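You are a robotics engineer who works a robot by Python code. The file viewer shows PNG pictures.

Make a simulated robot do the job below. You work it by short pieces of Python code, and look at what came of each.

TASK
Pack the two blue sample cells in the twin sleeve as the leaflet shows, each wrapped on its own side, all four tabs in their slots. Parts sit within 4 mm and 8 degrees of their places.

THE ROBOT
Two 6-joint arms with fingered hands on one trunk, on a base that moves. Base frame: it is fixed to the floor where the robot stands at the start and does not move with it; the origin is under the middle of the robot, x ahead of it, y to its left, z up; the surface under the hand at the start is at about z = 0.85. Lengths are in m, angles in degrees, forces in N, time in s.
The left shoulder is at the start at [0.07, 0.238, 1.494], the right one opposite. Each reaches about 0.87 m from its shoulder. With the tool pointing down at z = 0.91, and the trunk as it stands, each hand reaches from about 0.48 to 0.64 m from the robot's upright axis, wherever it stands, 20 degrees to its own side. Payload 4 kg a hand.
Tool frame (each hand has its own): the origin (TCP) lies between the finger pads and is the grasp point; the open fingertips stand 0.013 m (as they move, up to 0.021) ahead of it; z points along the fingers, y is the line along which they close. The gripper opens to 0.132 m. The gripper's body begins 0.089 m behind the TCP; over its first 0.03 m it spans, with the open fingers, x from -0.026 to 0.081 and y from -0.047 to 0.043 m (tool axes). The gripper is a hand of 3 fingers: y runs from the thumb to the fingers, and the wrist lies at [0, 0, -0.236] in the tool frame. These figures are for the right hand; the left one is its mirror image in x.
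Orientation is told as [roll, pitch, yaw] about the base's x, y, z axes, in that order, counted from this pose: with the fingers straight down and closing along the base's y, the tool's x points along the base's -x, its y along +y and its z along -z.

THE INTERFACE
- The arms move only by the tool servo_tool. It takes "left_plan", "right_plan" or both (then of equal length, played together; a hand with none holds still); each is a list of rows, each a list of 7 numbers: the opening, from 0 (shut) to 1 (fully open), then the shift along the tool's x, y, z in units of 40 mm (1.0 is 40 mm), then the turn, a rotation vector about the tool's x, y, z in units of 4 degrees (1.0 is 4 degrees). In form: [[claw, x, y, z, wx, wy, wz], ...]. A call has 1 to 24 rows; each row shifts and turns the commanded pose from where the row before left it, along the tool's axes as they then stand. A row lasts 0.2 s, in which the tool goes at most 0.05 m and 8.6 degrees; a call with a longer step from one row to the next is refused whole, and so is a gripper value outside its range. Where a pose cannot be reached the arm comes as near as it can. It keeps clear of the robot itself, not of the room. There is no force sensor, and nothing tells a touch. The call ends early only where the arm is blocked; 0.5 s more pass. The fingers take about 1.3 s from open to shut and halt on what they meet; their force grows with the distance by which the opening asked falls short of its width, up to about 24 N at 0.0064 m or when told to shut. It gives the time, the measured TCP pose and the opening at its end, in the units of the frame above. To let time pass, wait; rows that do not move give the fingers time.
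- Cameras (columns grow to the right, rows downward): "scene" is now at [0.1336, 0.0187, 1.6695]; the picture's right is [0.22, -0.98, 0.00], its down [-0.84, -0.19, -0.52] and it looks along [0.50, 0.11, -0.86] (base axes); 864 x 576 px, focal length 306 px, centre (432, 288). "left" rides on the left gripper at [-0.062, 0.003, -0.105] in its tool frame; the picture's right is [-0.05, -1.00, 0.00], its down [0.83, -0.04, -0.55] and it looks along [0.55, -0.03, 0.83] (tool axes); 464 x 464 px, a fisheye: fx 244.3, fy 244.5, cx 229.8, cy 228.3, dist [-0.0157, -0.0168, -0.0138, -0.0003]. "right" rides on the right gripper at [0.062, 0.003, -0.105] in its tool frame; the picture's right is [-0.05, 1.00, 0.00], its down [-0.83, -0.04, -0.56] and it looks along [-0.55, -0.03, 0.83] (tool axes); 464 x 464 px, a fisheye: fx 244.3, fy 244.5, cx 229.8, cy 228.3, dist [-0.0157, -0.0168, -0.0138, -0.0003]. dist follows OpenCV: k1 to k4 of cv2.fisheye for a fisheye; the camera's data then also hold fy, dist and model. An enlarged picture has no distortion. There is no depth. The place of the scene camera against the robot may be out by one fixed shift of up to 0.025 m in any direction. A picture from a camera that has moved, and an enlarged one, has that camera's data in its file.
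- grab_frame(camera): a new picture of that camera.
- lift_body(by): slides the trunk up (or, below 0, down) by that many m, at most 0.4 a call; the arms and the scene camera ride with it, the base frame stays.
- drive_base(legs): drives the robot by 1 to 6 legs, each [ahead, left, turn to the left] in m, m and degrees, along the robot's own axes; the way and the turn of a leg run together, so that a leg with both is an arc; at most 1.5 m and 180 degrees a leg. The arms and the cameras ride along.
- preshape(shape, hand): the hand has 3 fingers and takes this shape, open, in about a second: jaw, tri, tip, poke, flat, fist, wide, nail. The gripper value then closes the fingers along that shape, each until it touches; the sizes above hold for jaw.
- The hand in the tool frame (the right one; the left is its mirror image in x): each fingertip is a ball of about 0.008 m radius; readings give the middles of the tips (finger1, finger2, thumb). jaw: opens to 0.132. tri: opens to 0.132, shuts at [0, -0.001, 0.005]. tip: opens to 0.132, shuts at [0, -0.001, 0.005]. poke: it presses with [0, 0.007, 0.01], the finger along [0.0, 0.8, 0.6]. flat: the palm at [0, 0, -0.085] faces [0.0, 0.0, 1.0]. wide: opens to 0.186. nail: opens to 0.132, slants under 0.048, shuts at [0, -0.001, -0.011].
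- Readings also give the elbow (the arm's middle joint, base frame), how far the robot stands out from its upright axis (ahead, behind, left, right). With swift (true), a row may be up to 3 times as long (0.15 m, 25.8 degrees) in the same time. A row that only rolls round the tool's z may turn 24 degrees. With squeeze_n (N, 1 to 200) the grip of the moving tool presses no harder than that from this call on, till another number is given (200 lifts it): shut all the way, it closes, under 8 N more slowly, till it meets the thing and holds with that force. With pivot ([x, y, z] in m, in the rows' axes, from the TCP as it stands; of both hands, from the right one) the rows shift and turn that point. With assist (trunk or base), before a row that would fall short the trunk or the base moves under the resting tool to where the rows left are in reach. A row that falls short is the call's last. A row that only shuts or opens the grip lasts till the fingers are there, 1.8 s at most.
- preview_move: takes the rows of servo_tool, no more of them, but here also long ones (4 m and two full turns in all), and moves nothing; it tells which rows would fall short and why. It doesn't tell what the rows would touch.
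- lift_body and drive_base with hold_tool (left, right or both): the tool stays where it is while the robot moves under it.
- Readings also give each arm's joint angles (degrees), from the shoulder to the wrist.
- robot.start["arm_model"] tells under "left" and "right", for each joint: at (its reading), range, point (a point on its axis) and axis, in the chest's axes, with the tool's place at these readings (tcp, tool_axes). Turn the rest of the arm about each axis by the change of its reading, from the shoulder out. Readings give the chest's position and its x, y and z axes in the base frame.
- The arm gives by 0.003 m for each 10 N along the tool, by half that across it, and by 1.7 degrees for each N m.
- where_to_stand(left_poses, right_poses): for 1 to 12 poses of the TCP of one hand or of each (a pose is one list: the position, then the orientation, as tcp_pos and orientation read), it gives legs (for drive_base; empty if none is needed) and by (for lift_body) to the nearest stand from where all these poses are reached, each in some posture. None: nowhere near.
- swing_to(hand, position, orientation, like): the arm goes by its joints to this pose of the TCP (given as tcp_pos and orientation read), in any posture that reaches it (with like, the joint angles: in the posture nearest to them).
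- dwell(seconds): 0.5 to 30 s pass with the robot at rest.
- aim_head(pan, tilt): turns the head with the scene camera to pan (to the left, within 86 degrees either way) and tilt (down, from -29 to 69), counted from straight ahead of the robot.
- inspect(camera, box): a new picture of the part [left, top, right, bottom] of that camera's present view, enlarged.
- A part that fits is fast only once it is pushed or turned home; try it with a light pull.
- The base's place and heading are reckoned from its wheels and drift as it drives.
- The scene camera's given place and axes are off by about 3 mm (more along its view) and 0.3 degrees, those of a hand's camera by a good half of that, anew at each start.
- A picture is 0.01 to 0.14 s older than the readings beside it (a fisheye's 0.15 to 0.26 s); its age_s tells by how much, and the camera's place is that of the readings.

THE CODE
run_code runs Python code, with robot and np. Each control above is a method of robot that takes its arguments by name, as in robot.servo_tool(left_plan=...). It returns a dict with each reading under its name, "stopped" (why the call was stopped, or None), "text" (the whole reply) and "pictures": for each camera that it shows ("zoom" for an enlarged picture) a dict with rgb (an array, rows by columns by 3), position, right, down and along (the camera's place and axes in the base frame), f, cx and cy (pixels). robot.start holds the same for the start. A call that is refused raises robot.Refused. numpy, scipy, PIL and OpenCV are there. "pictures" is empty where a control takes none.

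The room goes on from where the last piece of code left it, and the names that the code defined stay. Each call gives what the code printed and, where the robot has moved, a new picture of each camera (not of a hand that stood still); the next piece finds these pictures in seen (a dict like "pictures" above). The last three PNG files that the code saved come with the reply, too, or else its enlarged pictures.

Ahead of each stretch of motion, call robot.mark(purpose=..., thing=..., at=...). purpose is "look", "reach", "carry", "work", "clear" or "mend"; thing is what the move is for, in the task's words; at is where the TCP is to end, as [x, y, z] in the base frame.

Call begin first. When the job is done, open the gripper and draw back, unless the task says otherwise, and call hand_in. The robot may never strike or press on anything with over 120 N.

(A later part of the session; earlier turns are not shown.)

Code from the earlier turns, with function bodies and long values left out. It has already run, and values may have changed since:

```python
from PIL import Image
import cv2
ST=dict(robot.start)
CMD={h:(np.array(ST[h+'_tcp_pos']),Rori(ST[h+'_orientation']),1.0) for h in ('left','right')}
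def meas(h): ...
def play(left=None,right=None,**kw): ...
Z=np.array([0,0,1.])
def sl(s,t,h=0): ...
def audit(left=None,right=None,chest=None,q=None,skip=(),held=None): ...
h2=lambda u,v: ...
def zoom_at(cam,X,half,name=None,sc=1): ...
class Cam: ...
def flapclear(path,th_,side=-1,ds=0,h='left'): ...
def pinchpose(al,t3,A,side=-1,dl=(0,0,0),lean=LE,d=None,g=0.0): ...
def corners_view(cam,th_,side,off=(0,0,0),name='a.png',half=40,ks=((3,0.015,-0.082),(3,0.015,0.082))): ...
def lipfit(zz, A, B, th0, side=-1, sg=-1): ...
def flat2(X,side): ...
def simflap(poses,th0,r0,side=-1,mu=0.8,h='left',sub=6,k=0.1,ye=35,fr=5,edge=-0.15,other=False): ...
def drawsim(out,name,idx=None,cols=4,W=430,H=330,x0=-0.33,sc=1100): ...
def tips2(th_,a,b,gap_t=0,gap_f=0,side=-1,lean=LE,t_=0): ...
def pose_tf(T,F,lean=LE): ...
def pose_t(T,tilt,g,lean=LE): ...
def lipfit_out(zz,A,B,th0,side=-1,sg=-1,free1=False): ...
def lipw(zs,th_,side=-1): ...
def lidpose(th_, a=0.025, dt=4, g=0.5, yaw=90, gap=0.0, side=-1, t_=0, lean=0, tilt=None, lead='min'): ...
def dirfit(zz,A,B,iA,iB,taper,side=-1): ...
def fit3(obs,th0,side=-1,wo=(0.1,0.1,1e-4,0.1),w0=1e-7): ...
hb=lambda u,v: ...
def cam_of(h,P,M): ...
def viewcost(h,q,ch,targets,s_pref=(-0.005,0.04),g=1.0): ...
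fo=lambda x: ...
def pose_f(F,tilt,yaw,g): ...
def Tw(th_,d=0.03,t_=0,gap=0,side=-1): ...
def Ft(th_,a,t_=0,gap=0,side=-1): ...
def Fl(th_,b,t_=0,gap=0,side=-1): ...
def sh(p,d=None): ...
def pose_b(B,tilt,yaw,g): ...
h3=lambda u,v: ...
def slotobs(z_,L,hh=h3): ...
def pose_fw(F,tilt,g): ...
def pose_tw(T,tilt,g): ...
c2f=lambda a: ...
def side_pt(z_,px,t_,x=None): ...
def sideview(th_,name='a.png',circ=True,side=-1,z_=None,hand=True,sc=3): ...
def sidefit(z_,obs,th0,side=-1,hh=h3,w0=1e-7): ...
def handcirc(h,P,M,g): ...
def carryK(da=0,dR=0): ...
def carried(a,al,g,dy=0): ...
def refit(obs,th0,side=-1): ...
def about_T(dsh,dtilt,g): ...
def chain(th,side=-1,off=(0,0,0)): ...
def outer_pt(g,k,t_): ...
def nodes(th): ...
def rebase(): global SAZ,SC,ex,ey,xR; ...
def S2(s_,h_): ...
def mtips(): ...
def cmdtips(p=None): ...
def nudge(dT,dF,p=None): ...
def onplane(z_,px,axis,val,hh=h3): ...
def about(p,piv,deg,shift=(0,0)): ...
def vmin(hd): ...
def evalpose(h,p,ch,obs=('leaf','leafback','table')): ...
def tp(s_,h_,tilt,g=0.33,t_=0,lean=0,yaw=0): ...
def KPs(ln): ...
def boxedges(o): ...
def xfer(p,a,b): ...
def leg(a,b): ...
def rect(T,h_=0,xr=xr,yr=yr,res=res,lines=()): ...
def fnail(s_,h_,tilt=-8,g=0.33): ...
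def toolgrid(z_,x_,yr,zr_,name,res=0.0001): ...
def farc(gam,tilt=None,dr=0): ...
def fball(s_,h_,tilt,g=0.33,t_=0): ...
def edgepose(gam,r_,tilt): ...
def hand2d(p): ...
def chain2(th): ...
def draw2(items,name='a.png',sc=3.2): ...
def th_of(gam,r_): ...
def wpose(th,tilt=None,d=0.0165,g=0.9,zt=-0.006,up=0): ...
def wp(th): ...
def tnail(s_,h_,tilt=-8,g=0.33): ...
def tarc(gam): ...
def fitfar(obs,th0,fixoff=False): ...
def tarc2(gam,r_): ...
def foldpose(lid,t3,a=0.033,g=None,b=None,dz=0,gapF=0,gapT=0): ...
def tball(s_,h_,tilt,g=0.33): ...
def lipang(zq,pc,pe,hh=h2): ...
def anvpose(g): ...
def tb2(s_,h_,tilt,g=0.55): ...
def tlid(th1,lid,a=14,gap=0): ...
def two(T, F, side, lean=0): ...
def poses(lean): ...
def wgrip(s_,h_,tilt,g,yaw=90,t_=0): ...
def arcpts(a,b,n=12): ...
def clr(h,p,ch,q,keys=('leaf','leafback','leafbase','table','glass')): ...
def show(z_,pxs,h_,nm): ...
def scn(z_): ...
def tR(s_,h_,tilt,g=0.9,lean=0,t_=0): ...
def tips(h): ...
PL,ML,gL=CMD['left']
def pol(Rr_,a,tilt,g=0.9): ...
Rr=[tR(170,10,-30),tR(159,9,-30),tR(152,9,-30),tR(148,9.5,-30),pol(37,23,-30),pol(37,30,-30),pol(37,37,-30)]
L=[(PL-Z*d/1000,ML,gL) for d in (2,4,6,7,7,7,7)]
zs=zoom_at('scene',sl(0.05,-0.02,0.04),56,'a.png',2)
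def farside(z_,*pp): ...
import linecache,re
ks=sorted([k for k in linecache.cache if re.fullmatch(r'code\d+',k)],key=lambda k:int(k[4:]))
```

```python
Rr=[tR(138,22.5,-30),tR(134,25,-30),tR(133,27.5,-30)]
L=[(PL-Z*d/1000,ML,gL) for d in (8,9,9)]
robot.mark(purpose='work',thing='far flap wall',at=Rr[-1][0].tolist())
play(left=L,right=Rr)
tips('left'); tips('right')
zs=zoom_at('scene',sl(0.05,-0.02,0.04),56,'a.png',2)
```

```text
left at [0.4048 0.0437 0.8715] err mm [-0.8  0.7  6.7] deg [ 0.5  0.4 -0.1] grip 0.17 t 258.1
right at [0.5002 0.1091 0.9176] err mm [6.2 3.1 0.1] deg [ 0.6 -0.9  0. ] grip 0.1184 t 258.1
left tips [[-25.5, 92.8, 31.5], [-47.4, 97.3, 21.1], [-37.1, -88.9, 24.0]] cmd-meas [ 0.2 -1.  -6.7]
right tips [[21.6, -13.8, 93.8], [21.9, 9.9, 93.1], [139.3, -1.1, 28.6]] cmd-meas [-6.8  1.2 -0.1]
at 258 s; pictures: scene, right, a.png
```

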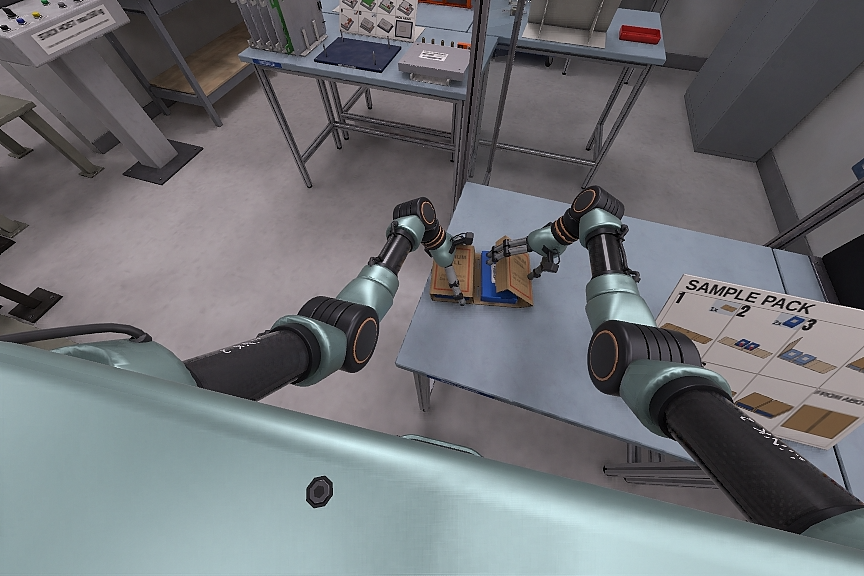

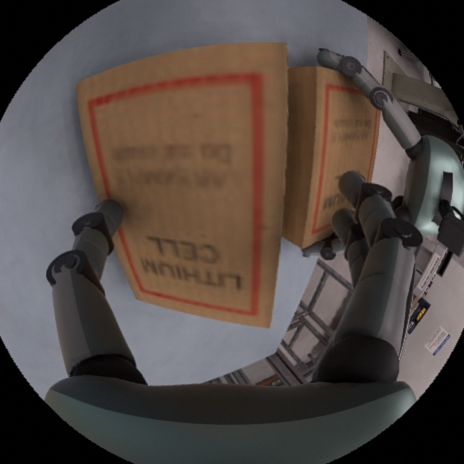

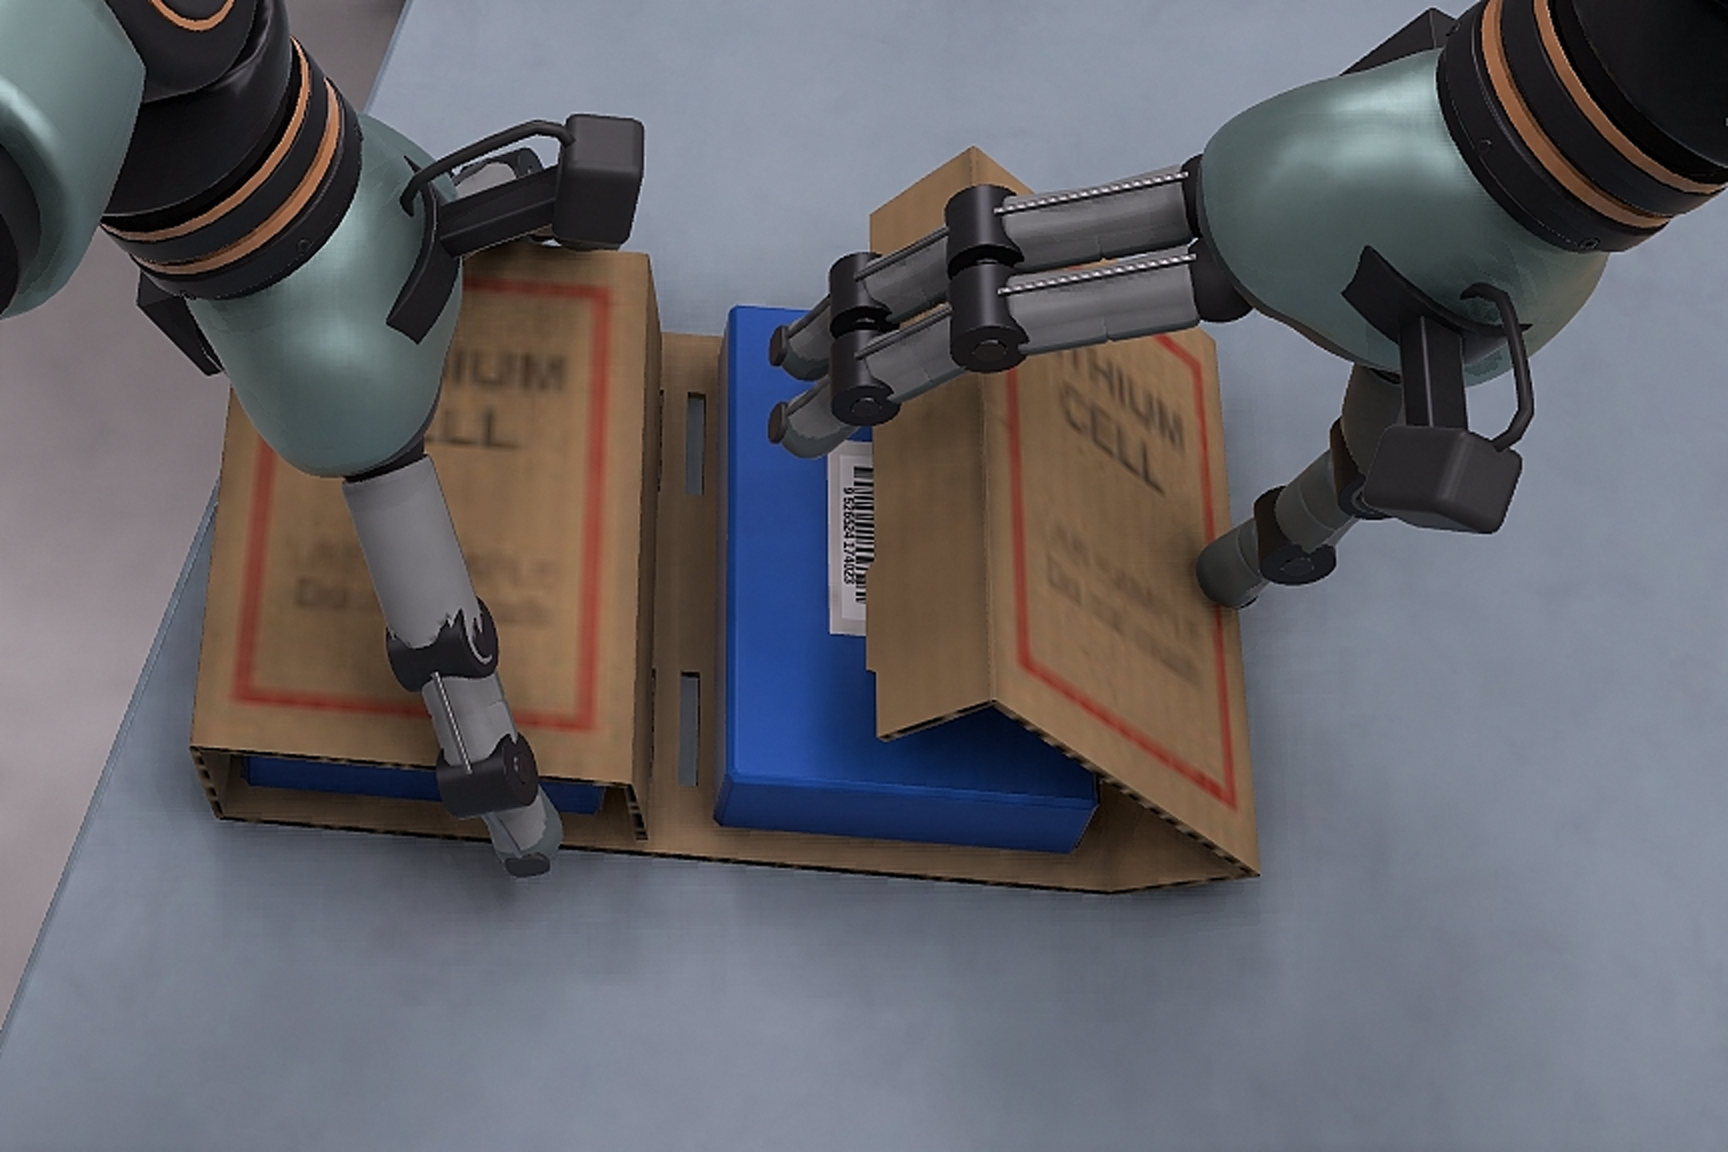

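```python
farside(zs,(1108,892),(1254,874),(995,703),(882,739))
print(ST['right_fingertips'])
zr=Cam('right').at(sl(0.14,0.0,0.025),45,'b.png',2)
```

```text
pts [[111.3, -1.1], [143.2, 14.3], [65.3, 84.1], [44.0, 60.1]] abs [ 25.8 138.1 228.4] rel [ 25.8 112.4  90.3] len [ 35.4 104.6  32.1]
[[0.0126, 0.0672, 0.0045], [-0.0111, 0.0666, 0.0049], [-0.0001, -0.0674, 0.0046]]
at 258 s; pictures: b.png
```

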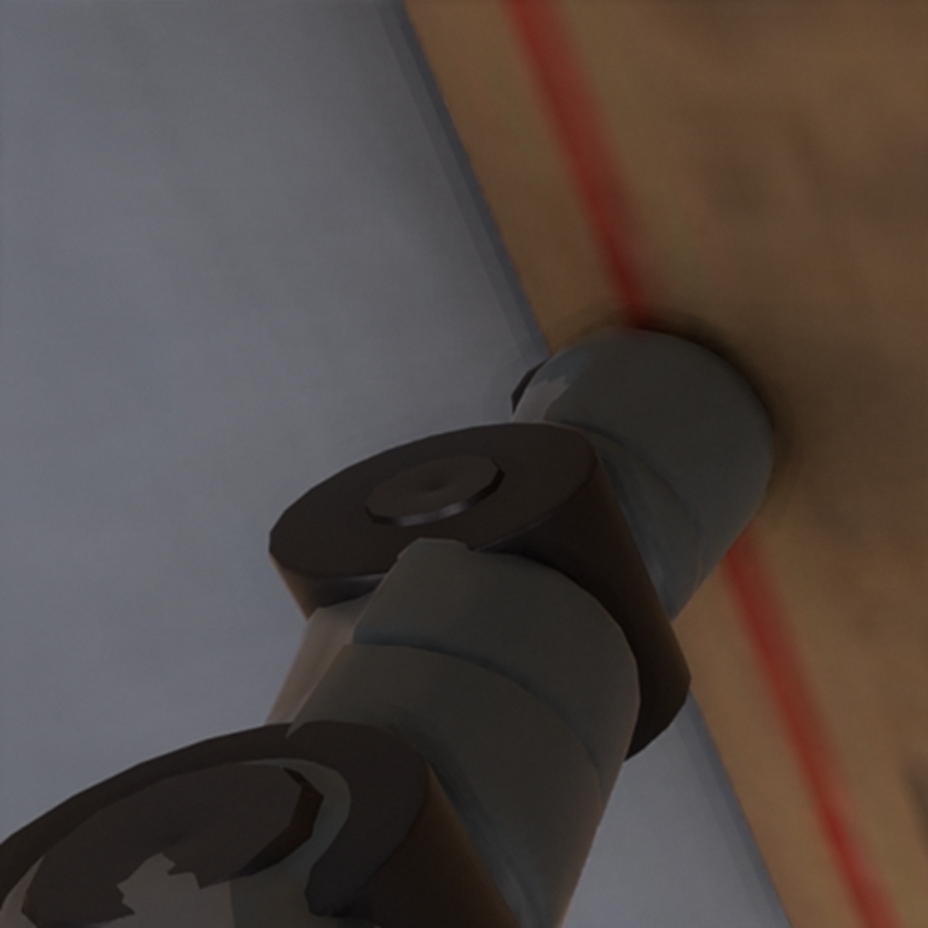

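```python
Rr=[tR(143,27,-30,0.925),tR(155,23,-30,0.95),tR(161,15,-30,0.975),tR(160,8,-30,1.0),tR(154,7,-30,1.0),tR(149,8.5,-30,1.0),tR(146,13,-30,1.0),tR(142,18,-30,1.0),tR(138,22,-30,1.0),tR(134,24,-30,1.0)]
audit(right=Rr)
robot.mark(purpose='work',thing='far flap wall',at=Rr[-1][0].tolist())
play(right=Rr)
tips('left'); tips('right')
zs=zoom_at('scene',sl(0.05,-0.02,0.04),56,'a.png',2)
```

```text
right 10 rows; unreachable 0 margin 13.6 maxstep 2.0 end q [ 41.  -5.   0.  45.  26. -89. -95.]
  clear {'table': 0.002, 'glass': 0.274, 'leaf': 0.057, 'leafback': 0.136, 'leafbase': 0.19, 'cellN': 0.057, 'cellF': 0.02, 'flapF': -0.031, 'packN': 0.045}
  arm-arm 0.025 at row 9
right at [0.4943 0.1074 0.9184] err mm [4.1 4.2 1.1] deg [ 0.3 -0.7  0.1] grip 0.1312 t 260.8
left tips [[-25.4, 92.8, 31.4], [-47.3, 97.3, 21.0], [-37.0, -88.9, 23.9]] cmd-meas [ 0.1 -1.  -6.6]
right tips [[10.2, -11.6, 98.1], [9.5, 12.8, 97.5], [145.4, 0.4, 25.5]] cmd-meas [-5.8 -0.9 -1.1]
at 262 s; pictures: scene, right, a.png
```

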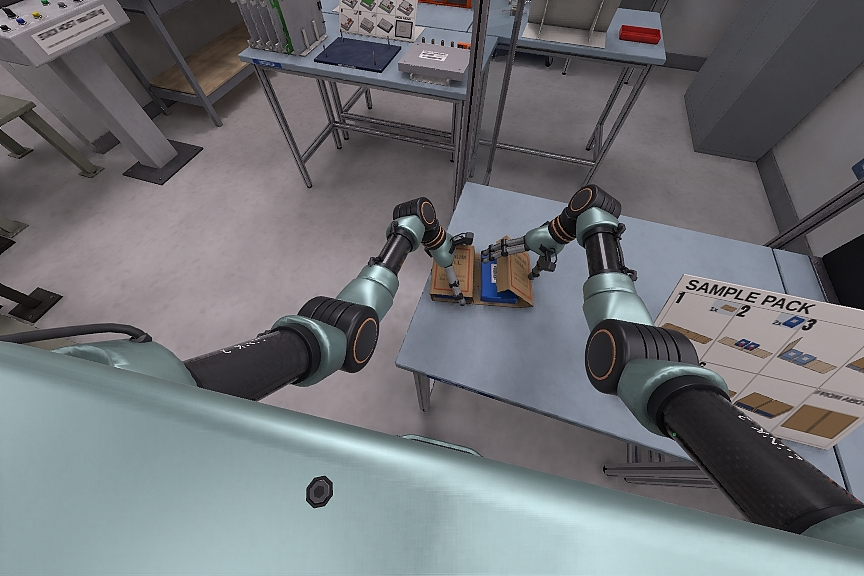

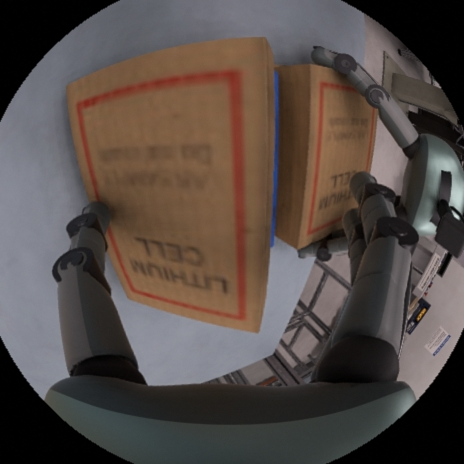

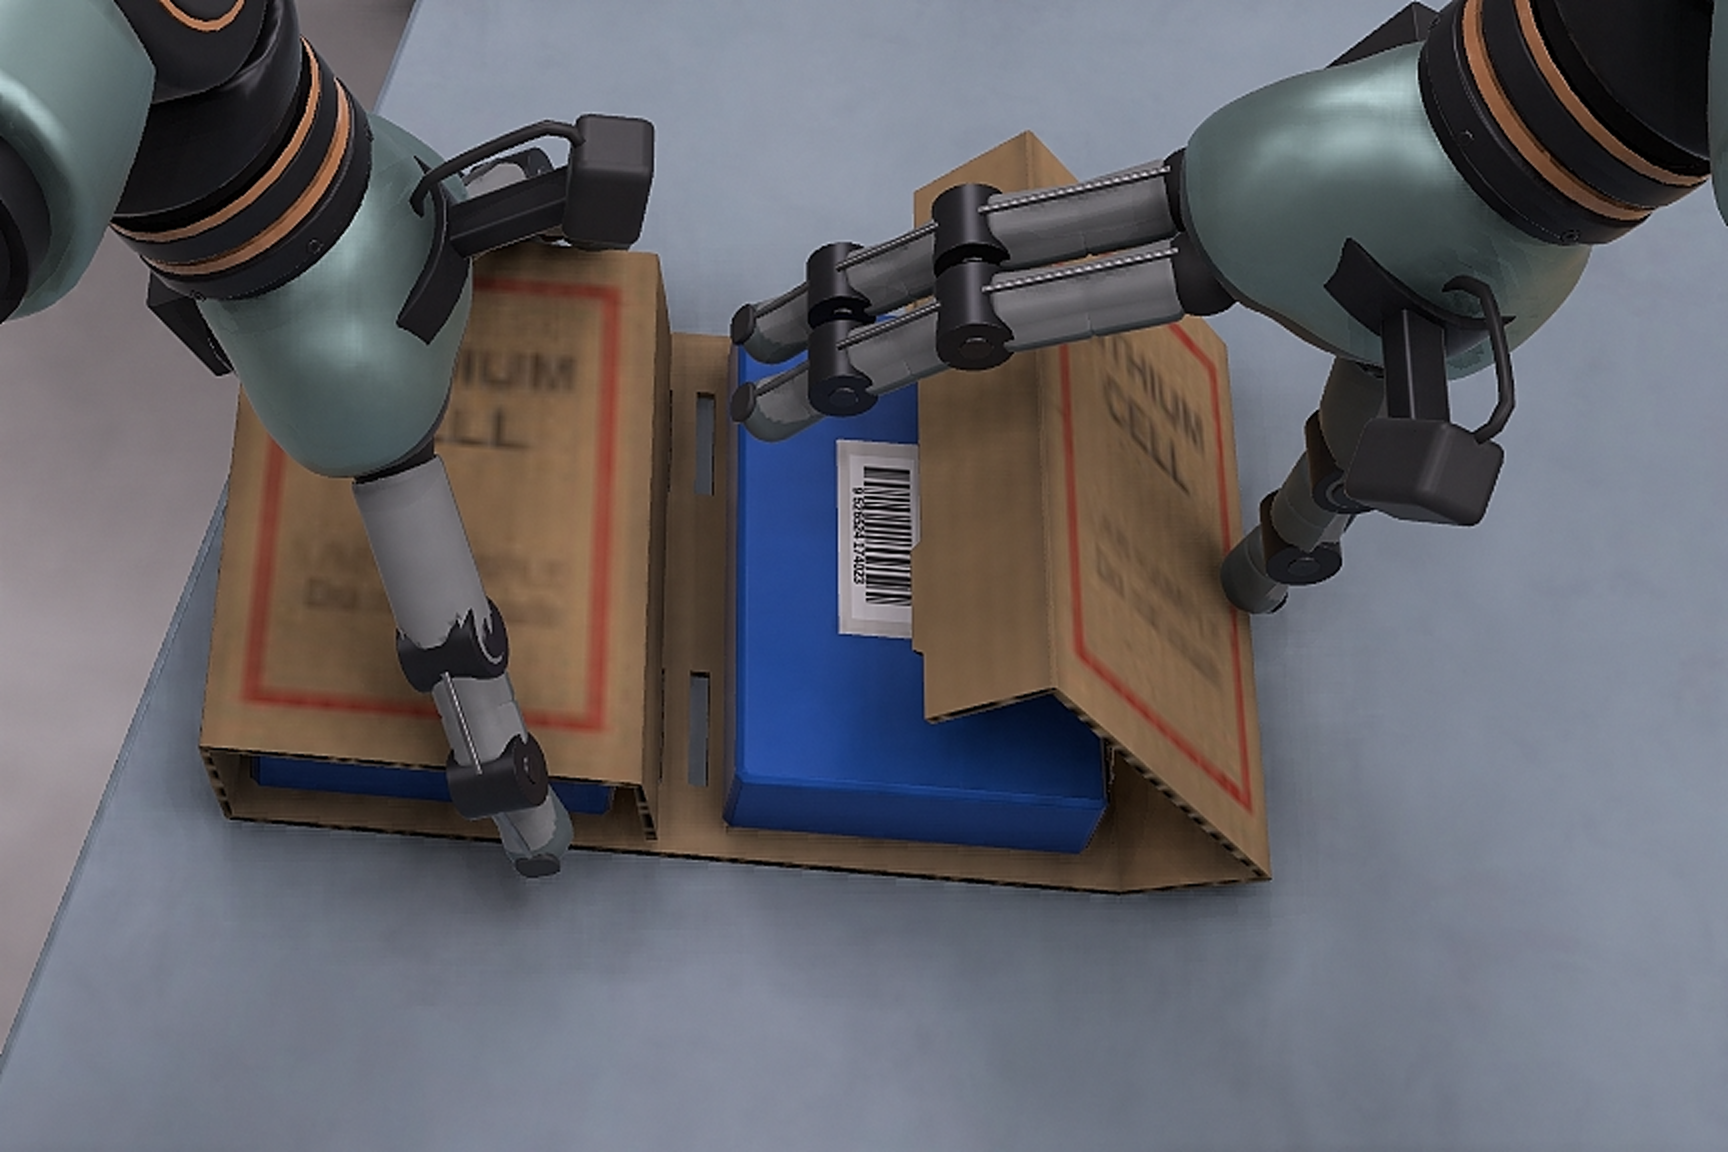

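```python
farside(zs,(1118,892),(1265,877),(1056,690),(931,720))
Rr=[tR(146,29,-30,1.0),tR(158,29,-30,1.0),tR(162,17,-30,1.0),tR(159,6.5,-30,1.0),tR(156,6,-30,1.0)]
robot.mark(purpose='mend',thing='far flap wall',at=Rr[-1][0].tolist())
play(right=Rr)
tips('left'); tips('right')
zs=zoom_at('scene',sl(0.11,-0.04,0.04),40,'a.png',2)
zr=Cam('right').at(sl(0.15,0.0,0.01),40,'b.png',2)
```

```text
pts [[111.1, -1.0], [143.7, 12.9], [75.1, 91.5], [51.1, 70.1]] abs [ 23.1 131.1 221.7] rel [ 23.1 108.   90.6] len [ 35.4 104.3  32.2]
right at [0.5088 0.1154 0.901 ] err mm [ 0.9 -0.9  1.7] deg [-0.2 -0.1  0.1] grip 0.1312 t 263.4
left tips [[-25.7, 92.8, 31.5], [-47.6, 97.3, 21.0], [-37.3, -89.0, 23.9]] cmd-meas [ 0.4 -1.  -6.6]
right tips [[27.0, -13.8, 81.5], [26.3, 10.6, 81.0], [156.7, -0.8, 7.7]] cmd-meas [-0.2  1.2 -1.7]
at 263 s; pictures: scene, right, a.png, b.png
```

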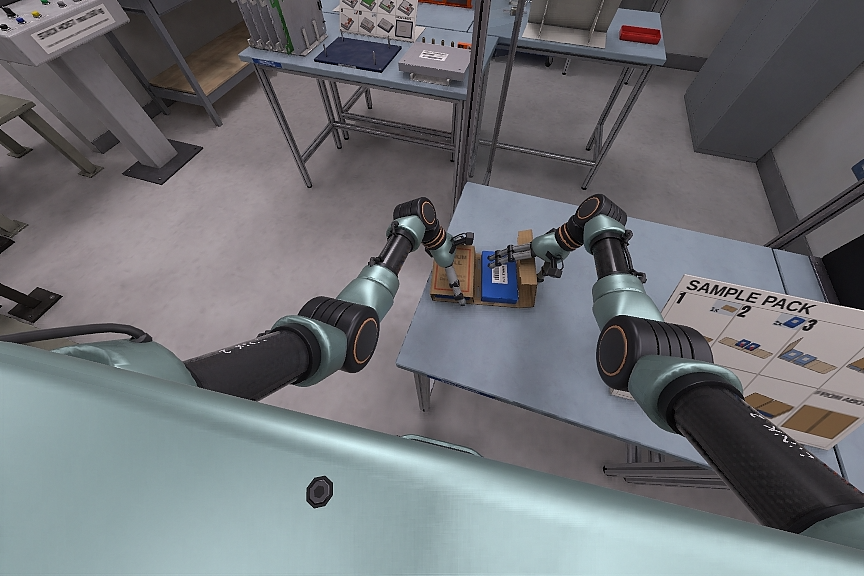

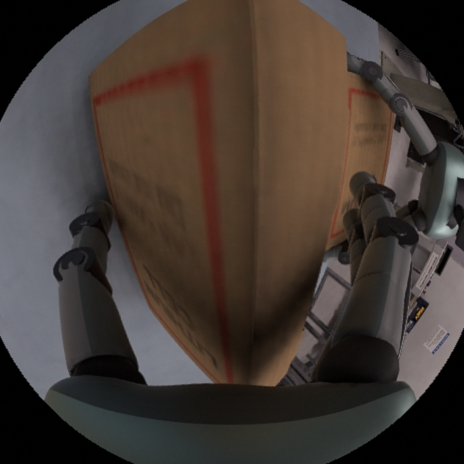

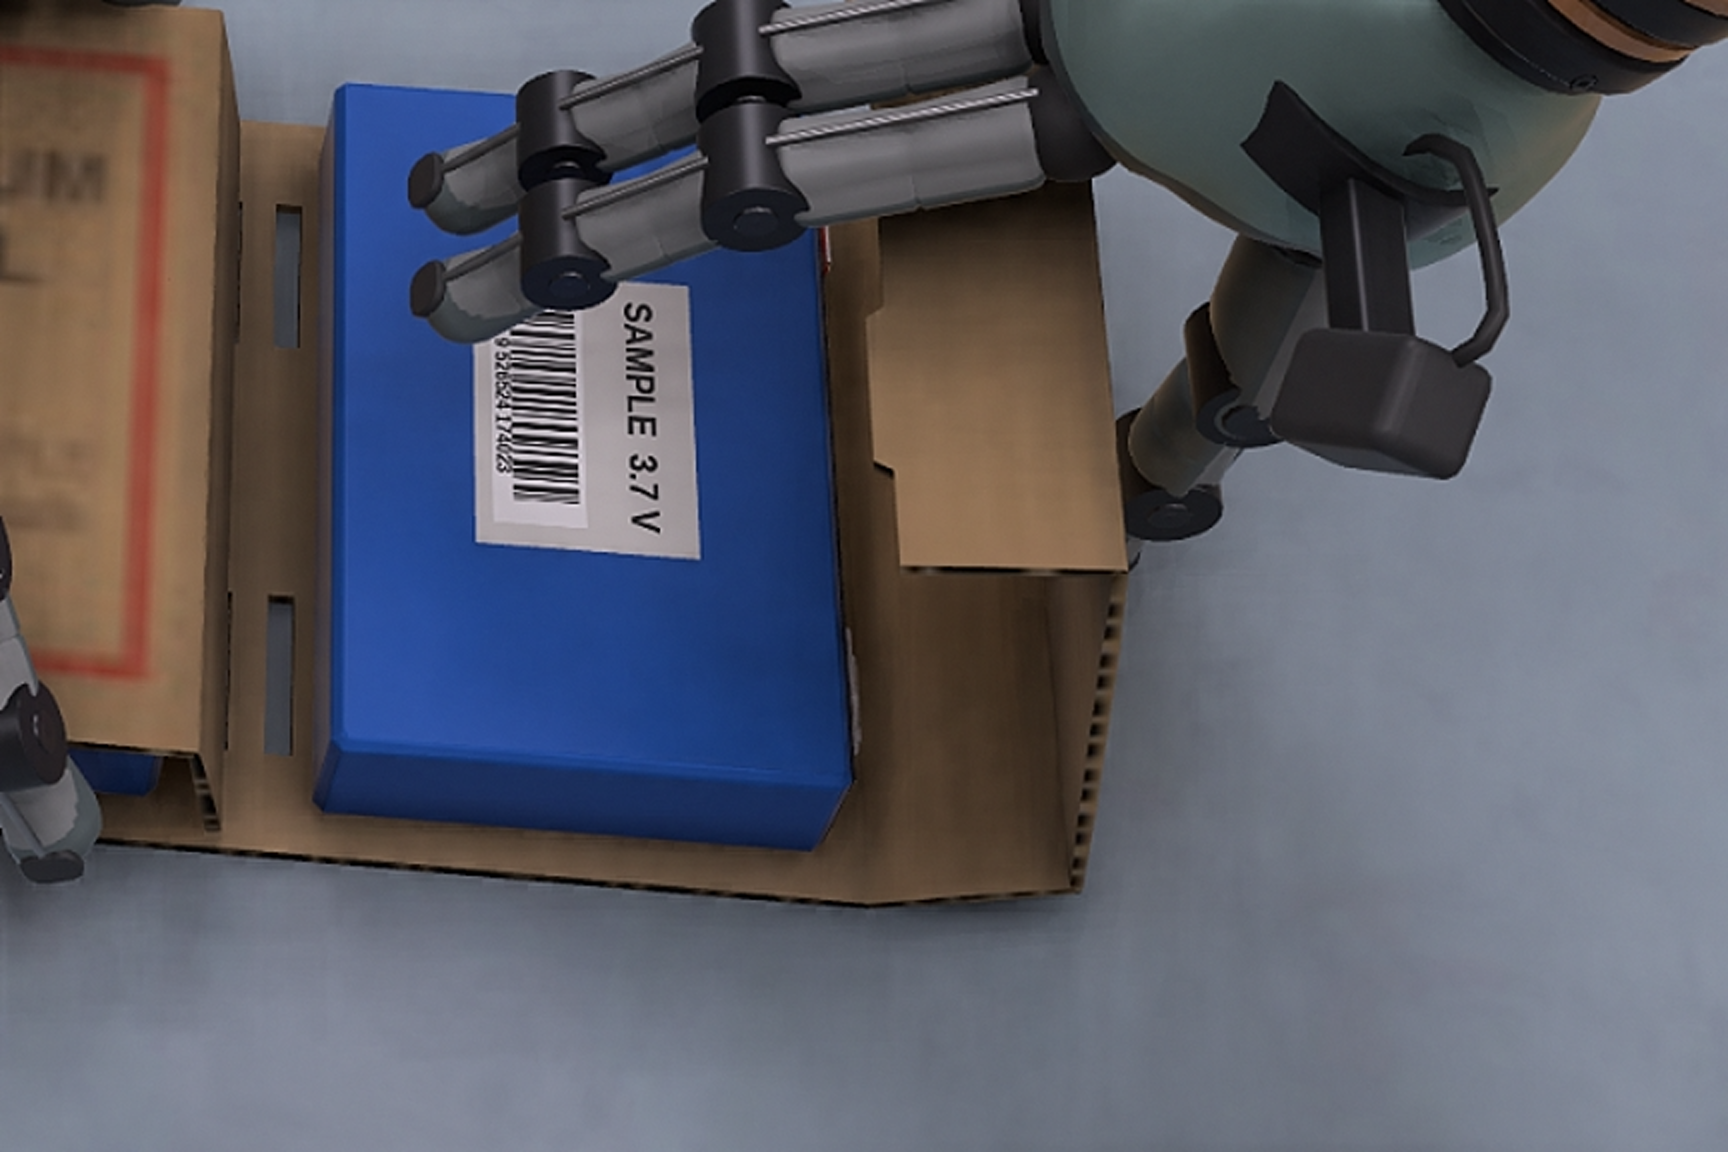

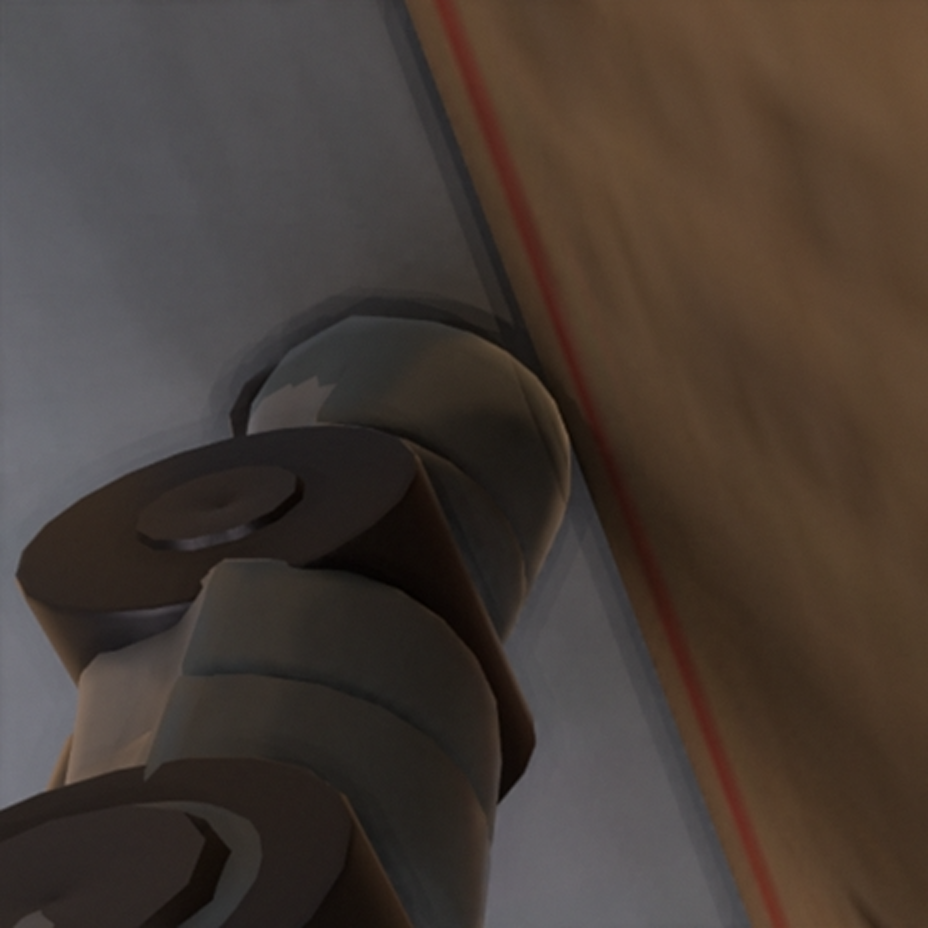

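```python
farside(zs,(868,906),(1077,889),(1122,572),(903,570))
print([onplane(scn(zs),p,'h',0,h2).tolist() for p in [(275,205),(301,206),(265,753),(291,755),(300,851),(868,901)]])
```

```text
pts [[111.7, -1.5], [145.2, 11.1], [123.2, 114.1], [91.4, 105.8]] abs [ 20.6 102.1 194.6] rel [20.6 81.4 92.6] len [ 35.8 105.3  32.9]
[[2.9, 62.5, 0.0], [8.0, 62.8, 0.0], [3.2, -62.0, 0.0], [8.0, -62.0, 0.0], [9.9, -81.7, 0.0], [111.3, -82.3, 0.0]]
at 263 s; pictures: none, as the robot has not moved
```

```python
pl=robot.grab_frame(camera='left')['pictures']['left']; Image.fromarray(cv2.resize(pl['rgb'],None,fx=2,fy=2,interpolation=cv2.INTER_CUBIC)).save('a.png')
zr=Cam('right').at(sl(0.123,0.0,0.115),90,'b.png',2)
Pm,Mm=meas('right'); print('apex in tool',((sl(0.1245,0,0.1155)-Pm)@Mm*1000).round(1))
```

```text
apex in tool [ -0.9   6.3 -73.6]
at 263 s; pictures: a.png, b.png
```

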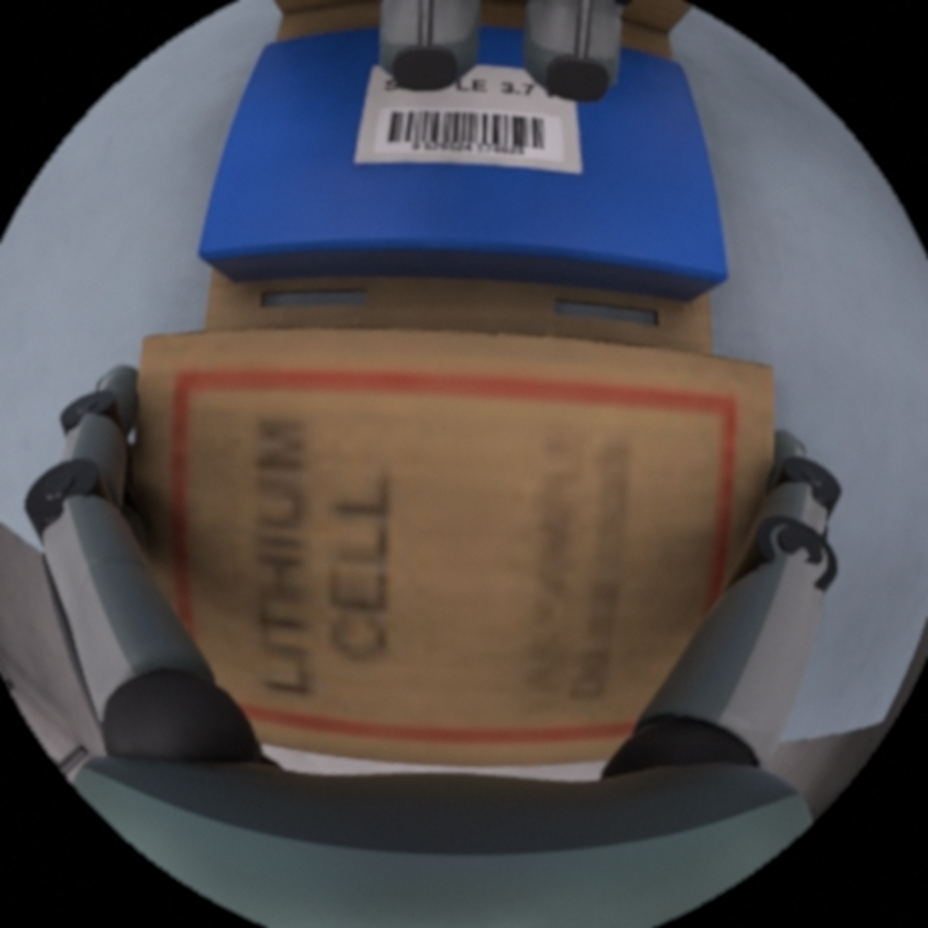

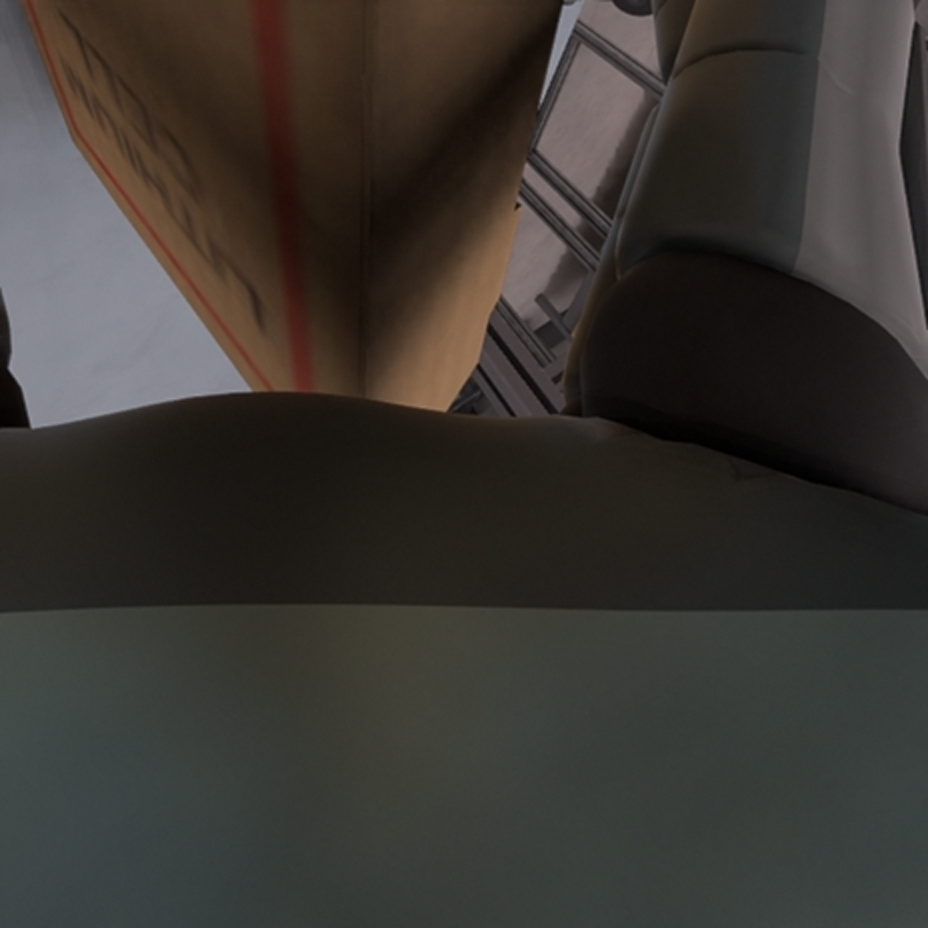

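```python
Rr=[tR(152,7,-30,1.0),tR(148,9,-30,1.0),tR(144,11.5,-30,1.0),tR(141,13.5,-30,1.0),tR(138,15.5,-30,1.0)]
robot.mark(purpose='work',thing='far flap wall',at=Rr[-1][0].tolist())
play(right=Rr)
tips('left'); tips('right')
zs=zoom_at('scene',sl(0.09,-0.04,0.04),40,'a.png',2)
zr=Cam('right').at(sl(0.15,0.0,0.01),40,'b.png',2)
```

```text
right at [0.4971 0.1077 0.9072] err mm [ 3.7  2.1 -1.6] deg [ 0.2 -0.6  0.2] grip 0.1311 t 264.9
left tips [[-25.3, 92.8, 31.4], [-47.2, 97.3, 21.0], [-36.9, -89.9, 25.3]] cmd-meas [-0.1 -1.1 -6.4]
right tips [[12.7, -13.1, 87.0], [12.0, 11.3, 86.5], [149.0, -1.2, 14.7]] cmd-meas [-4.2  0.5  1.6]
at 266 s; pictures: scene, right, a.png, b.png
```

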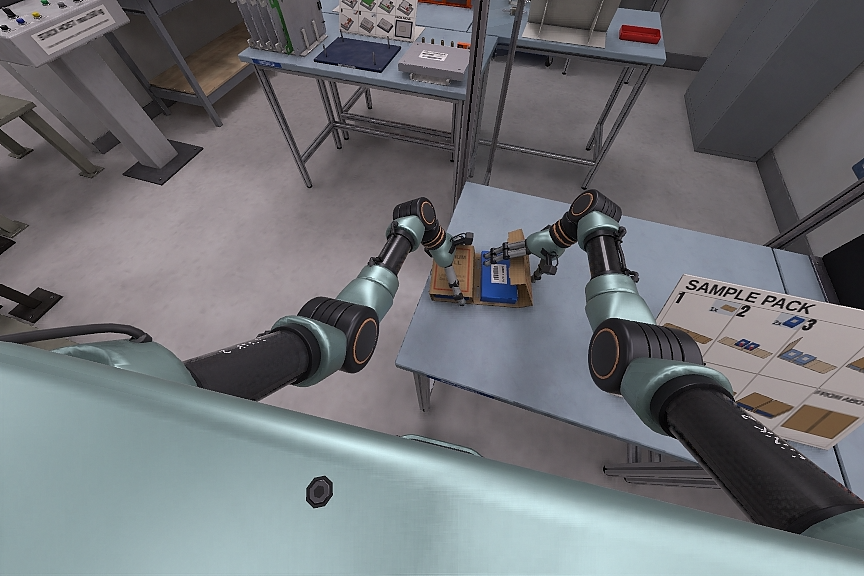

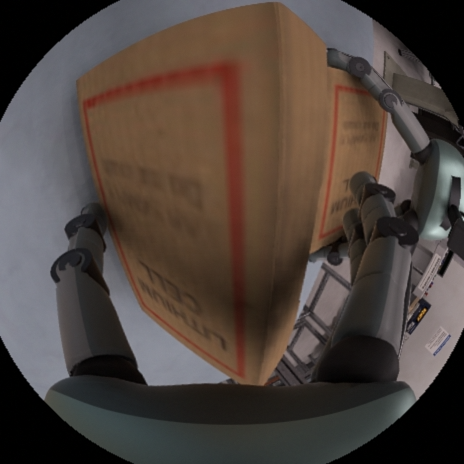

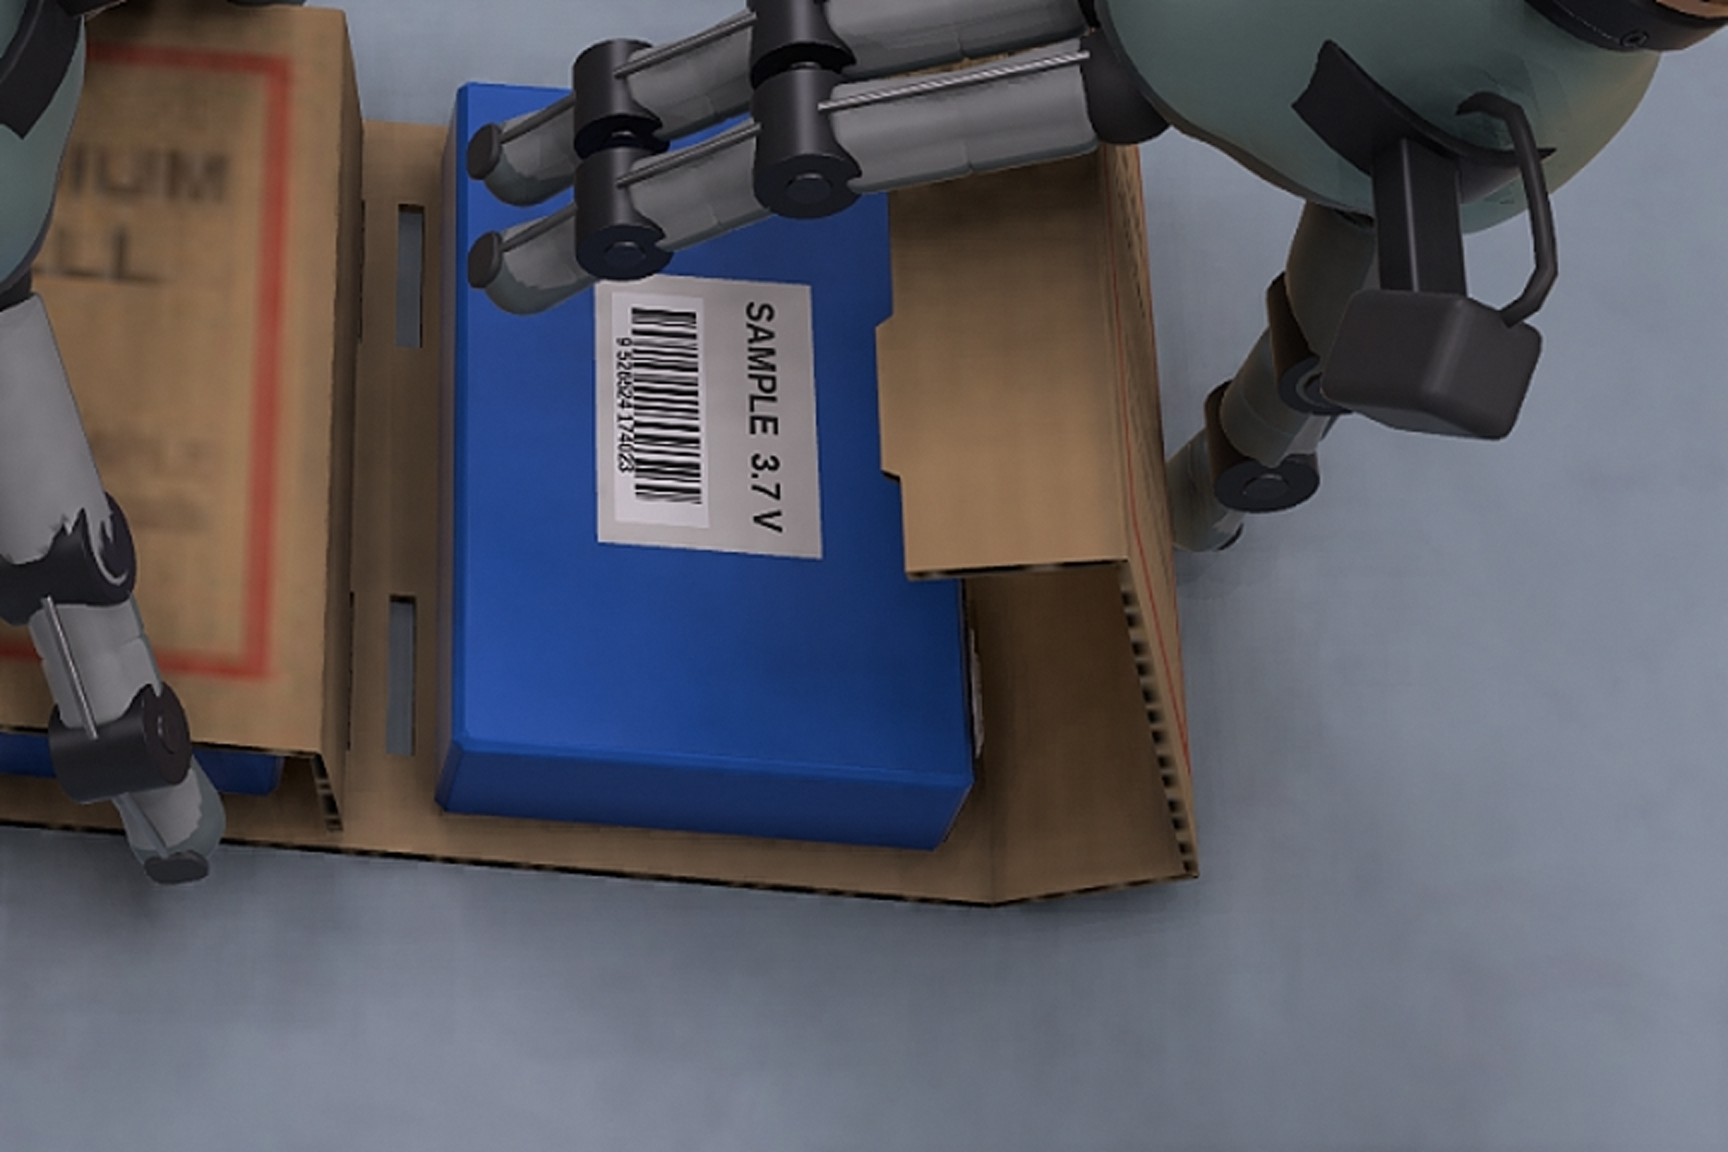

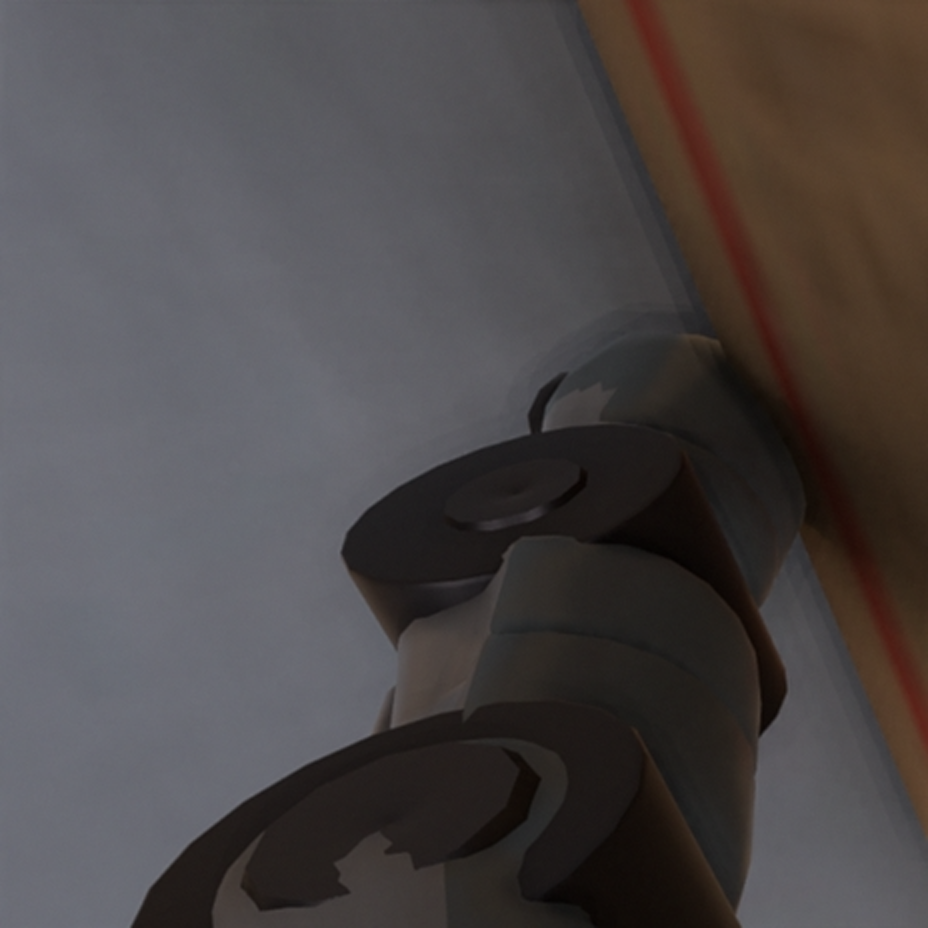

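```python
farside(zs,(991,905),(1192,874),(1122,563),(909,575))
print([onplane(scn(zs),p,'h',0,h2).tolist() for p in [(398,205),(424,206),(387,753),(413,755)]],ST['right_fingertips'])
```

```text
pts [[111.8, -1.4], [142.6, 16.0], [104.7, 113.7], [74.4, 101.5]] abs [ 29.5 111.2 201.9] rel [29.5 81.7 90.7] len [ 35.4 104.8  32.7]
[[3.1, 62.5, 0.0], [8.2, 62.7, 0.0], [3.3, -62.0, 0.0], [8.0, -62.0, 0.0]] [[0.0125, 0.0738, 0.0047], [-0.0119, 0.0741, 0.0054], [0.0008, -0.0805, 0.0007]]
at 266 s; pictures: none, as the robot has not moved
```

```python
Rr=[tR(s_,h_,-30,1.0) for s_,h_ in [(136,17.5),(133.5,19.5),(131,21),(128,22.5),(125,23.3),(122.5,24)]]
audit(right=Rr)
robot.mark(purpose='work',thing='far flap wall',at=Rr[-1][0].tolist())
play(right=Rr)
tips('left'); tips('right')
zs=zoom_at('scene',sl(0.07,-0.04,0.04),40,'a.png',2)
zr=Cam('right').at(sl(0.135,0.0,0.025),40,'b.png',2)
```

```text
right 6 rows; unreachable 0 margin 16.6 maxstep 1.0 end q [ 41.  -6.   0.  46.  25. -89. -94.]
  clear {'table': 0.013, 'glass': 0.28, 'leaf': 0.079, 'leafback': 0.151, 'leafbase': 0.213, 'cellN': 0.06, 'cellF': 0.008, 'flapF': -0.025, 'packN': 0.049}
  arm-arm 0.017 at row 5
right at [0.4838 0.0987 0.9177] err mm [2.8 2.3 0.4] deg [ 0.3 -0.7  0.1] grip 0.1296 t 267.7
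left tips [[-25.3, 92.1, 31.1], [-47.5, 97.3, 21.0], [-37.5, -90.2, 23.9]] cmd-meas [ 0.2 -1.  -6.4]
right tips [[-3.4, -12.4, 97.4], [-4.1, 12.0, 96.8], [121.2, -0.6, 25.8]] cmd-meas [-3.6 -0.1 -0.4]
at 268 s; pictures: scene, right, a.png, b.png
```

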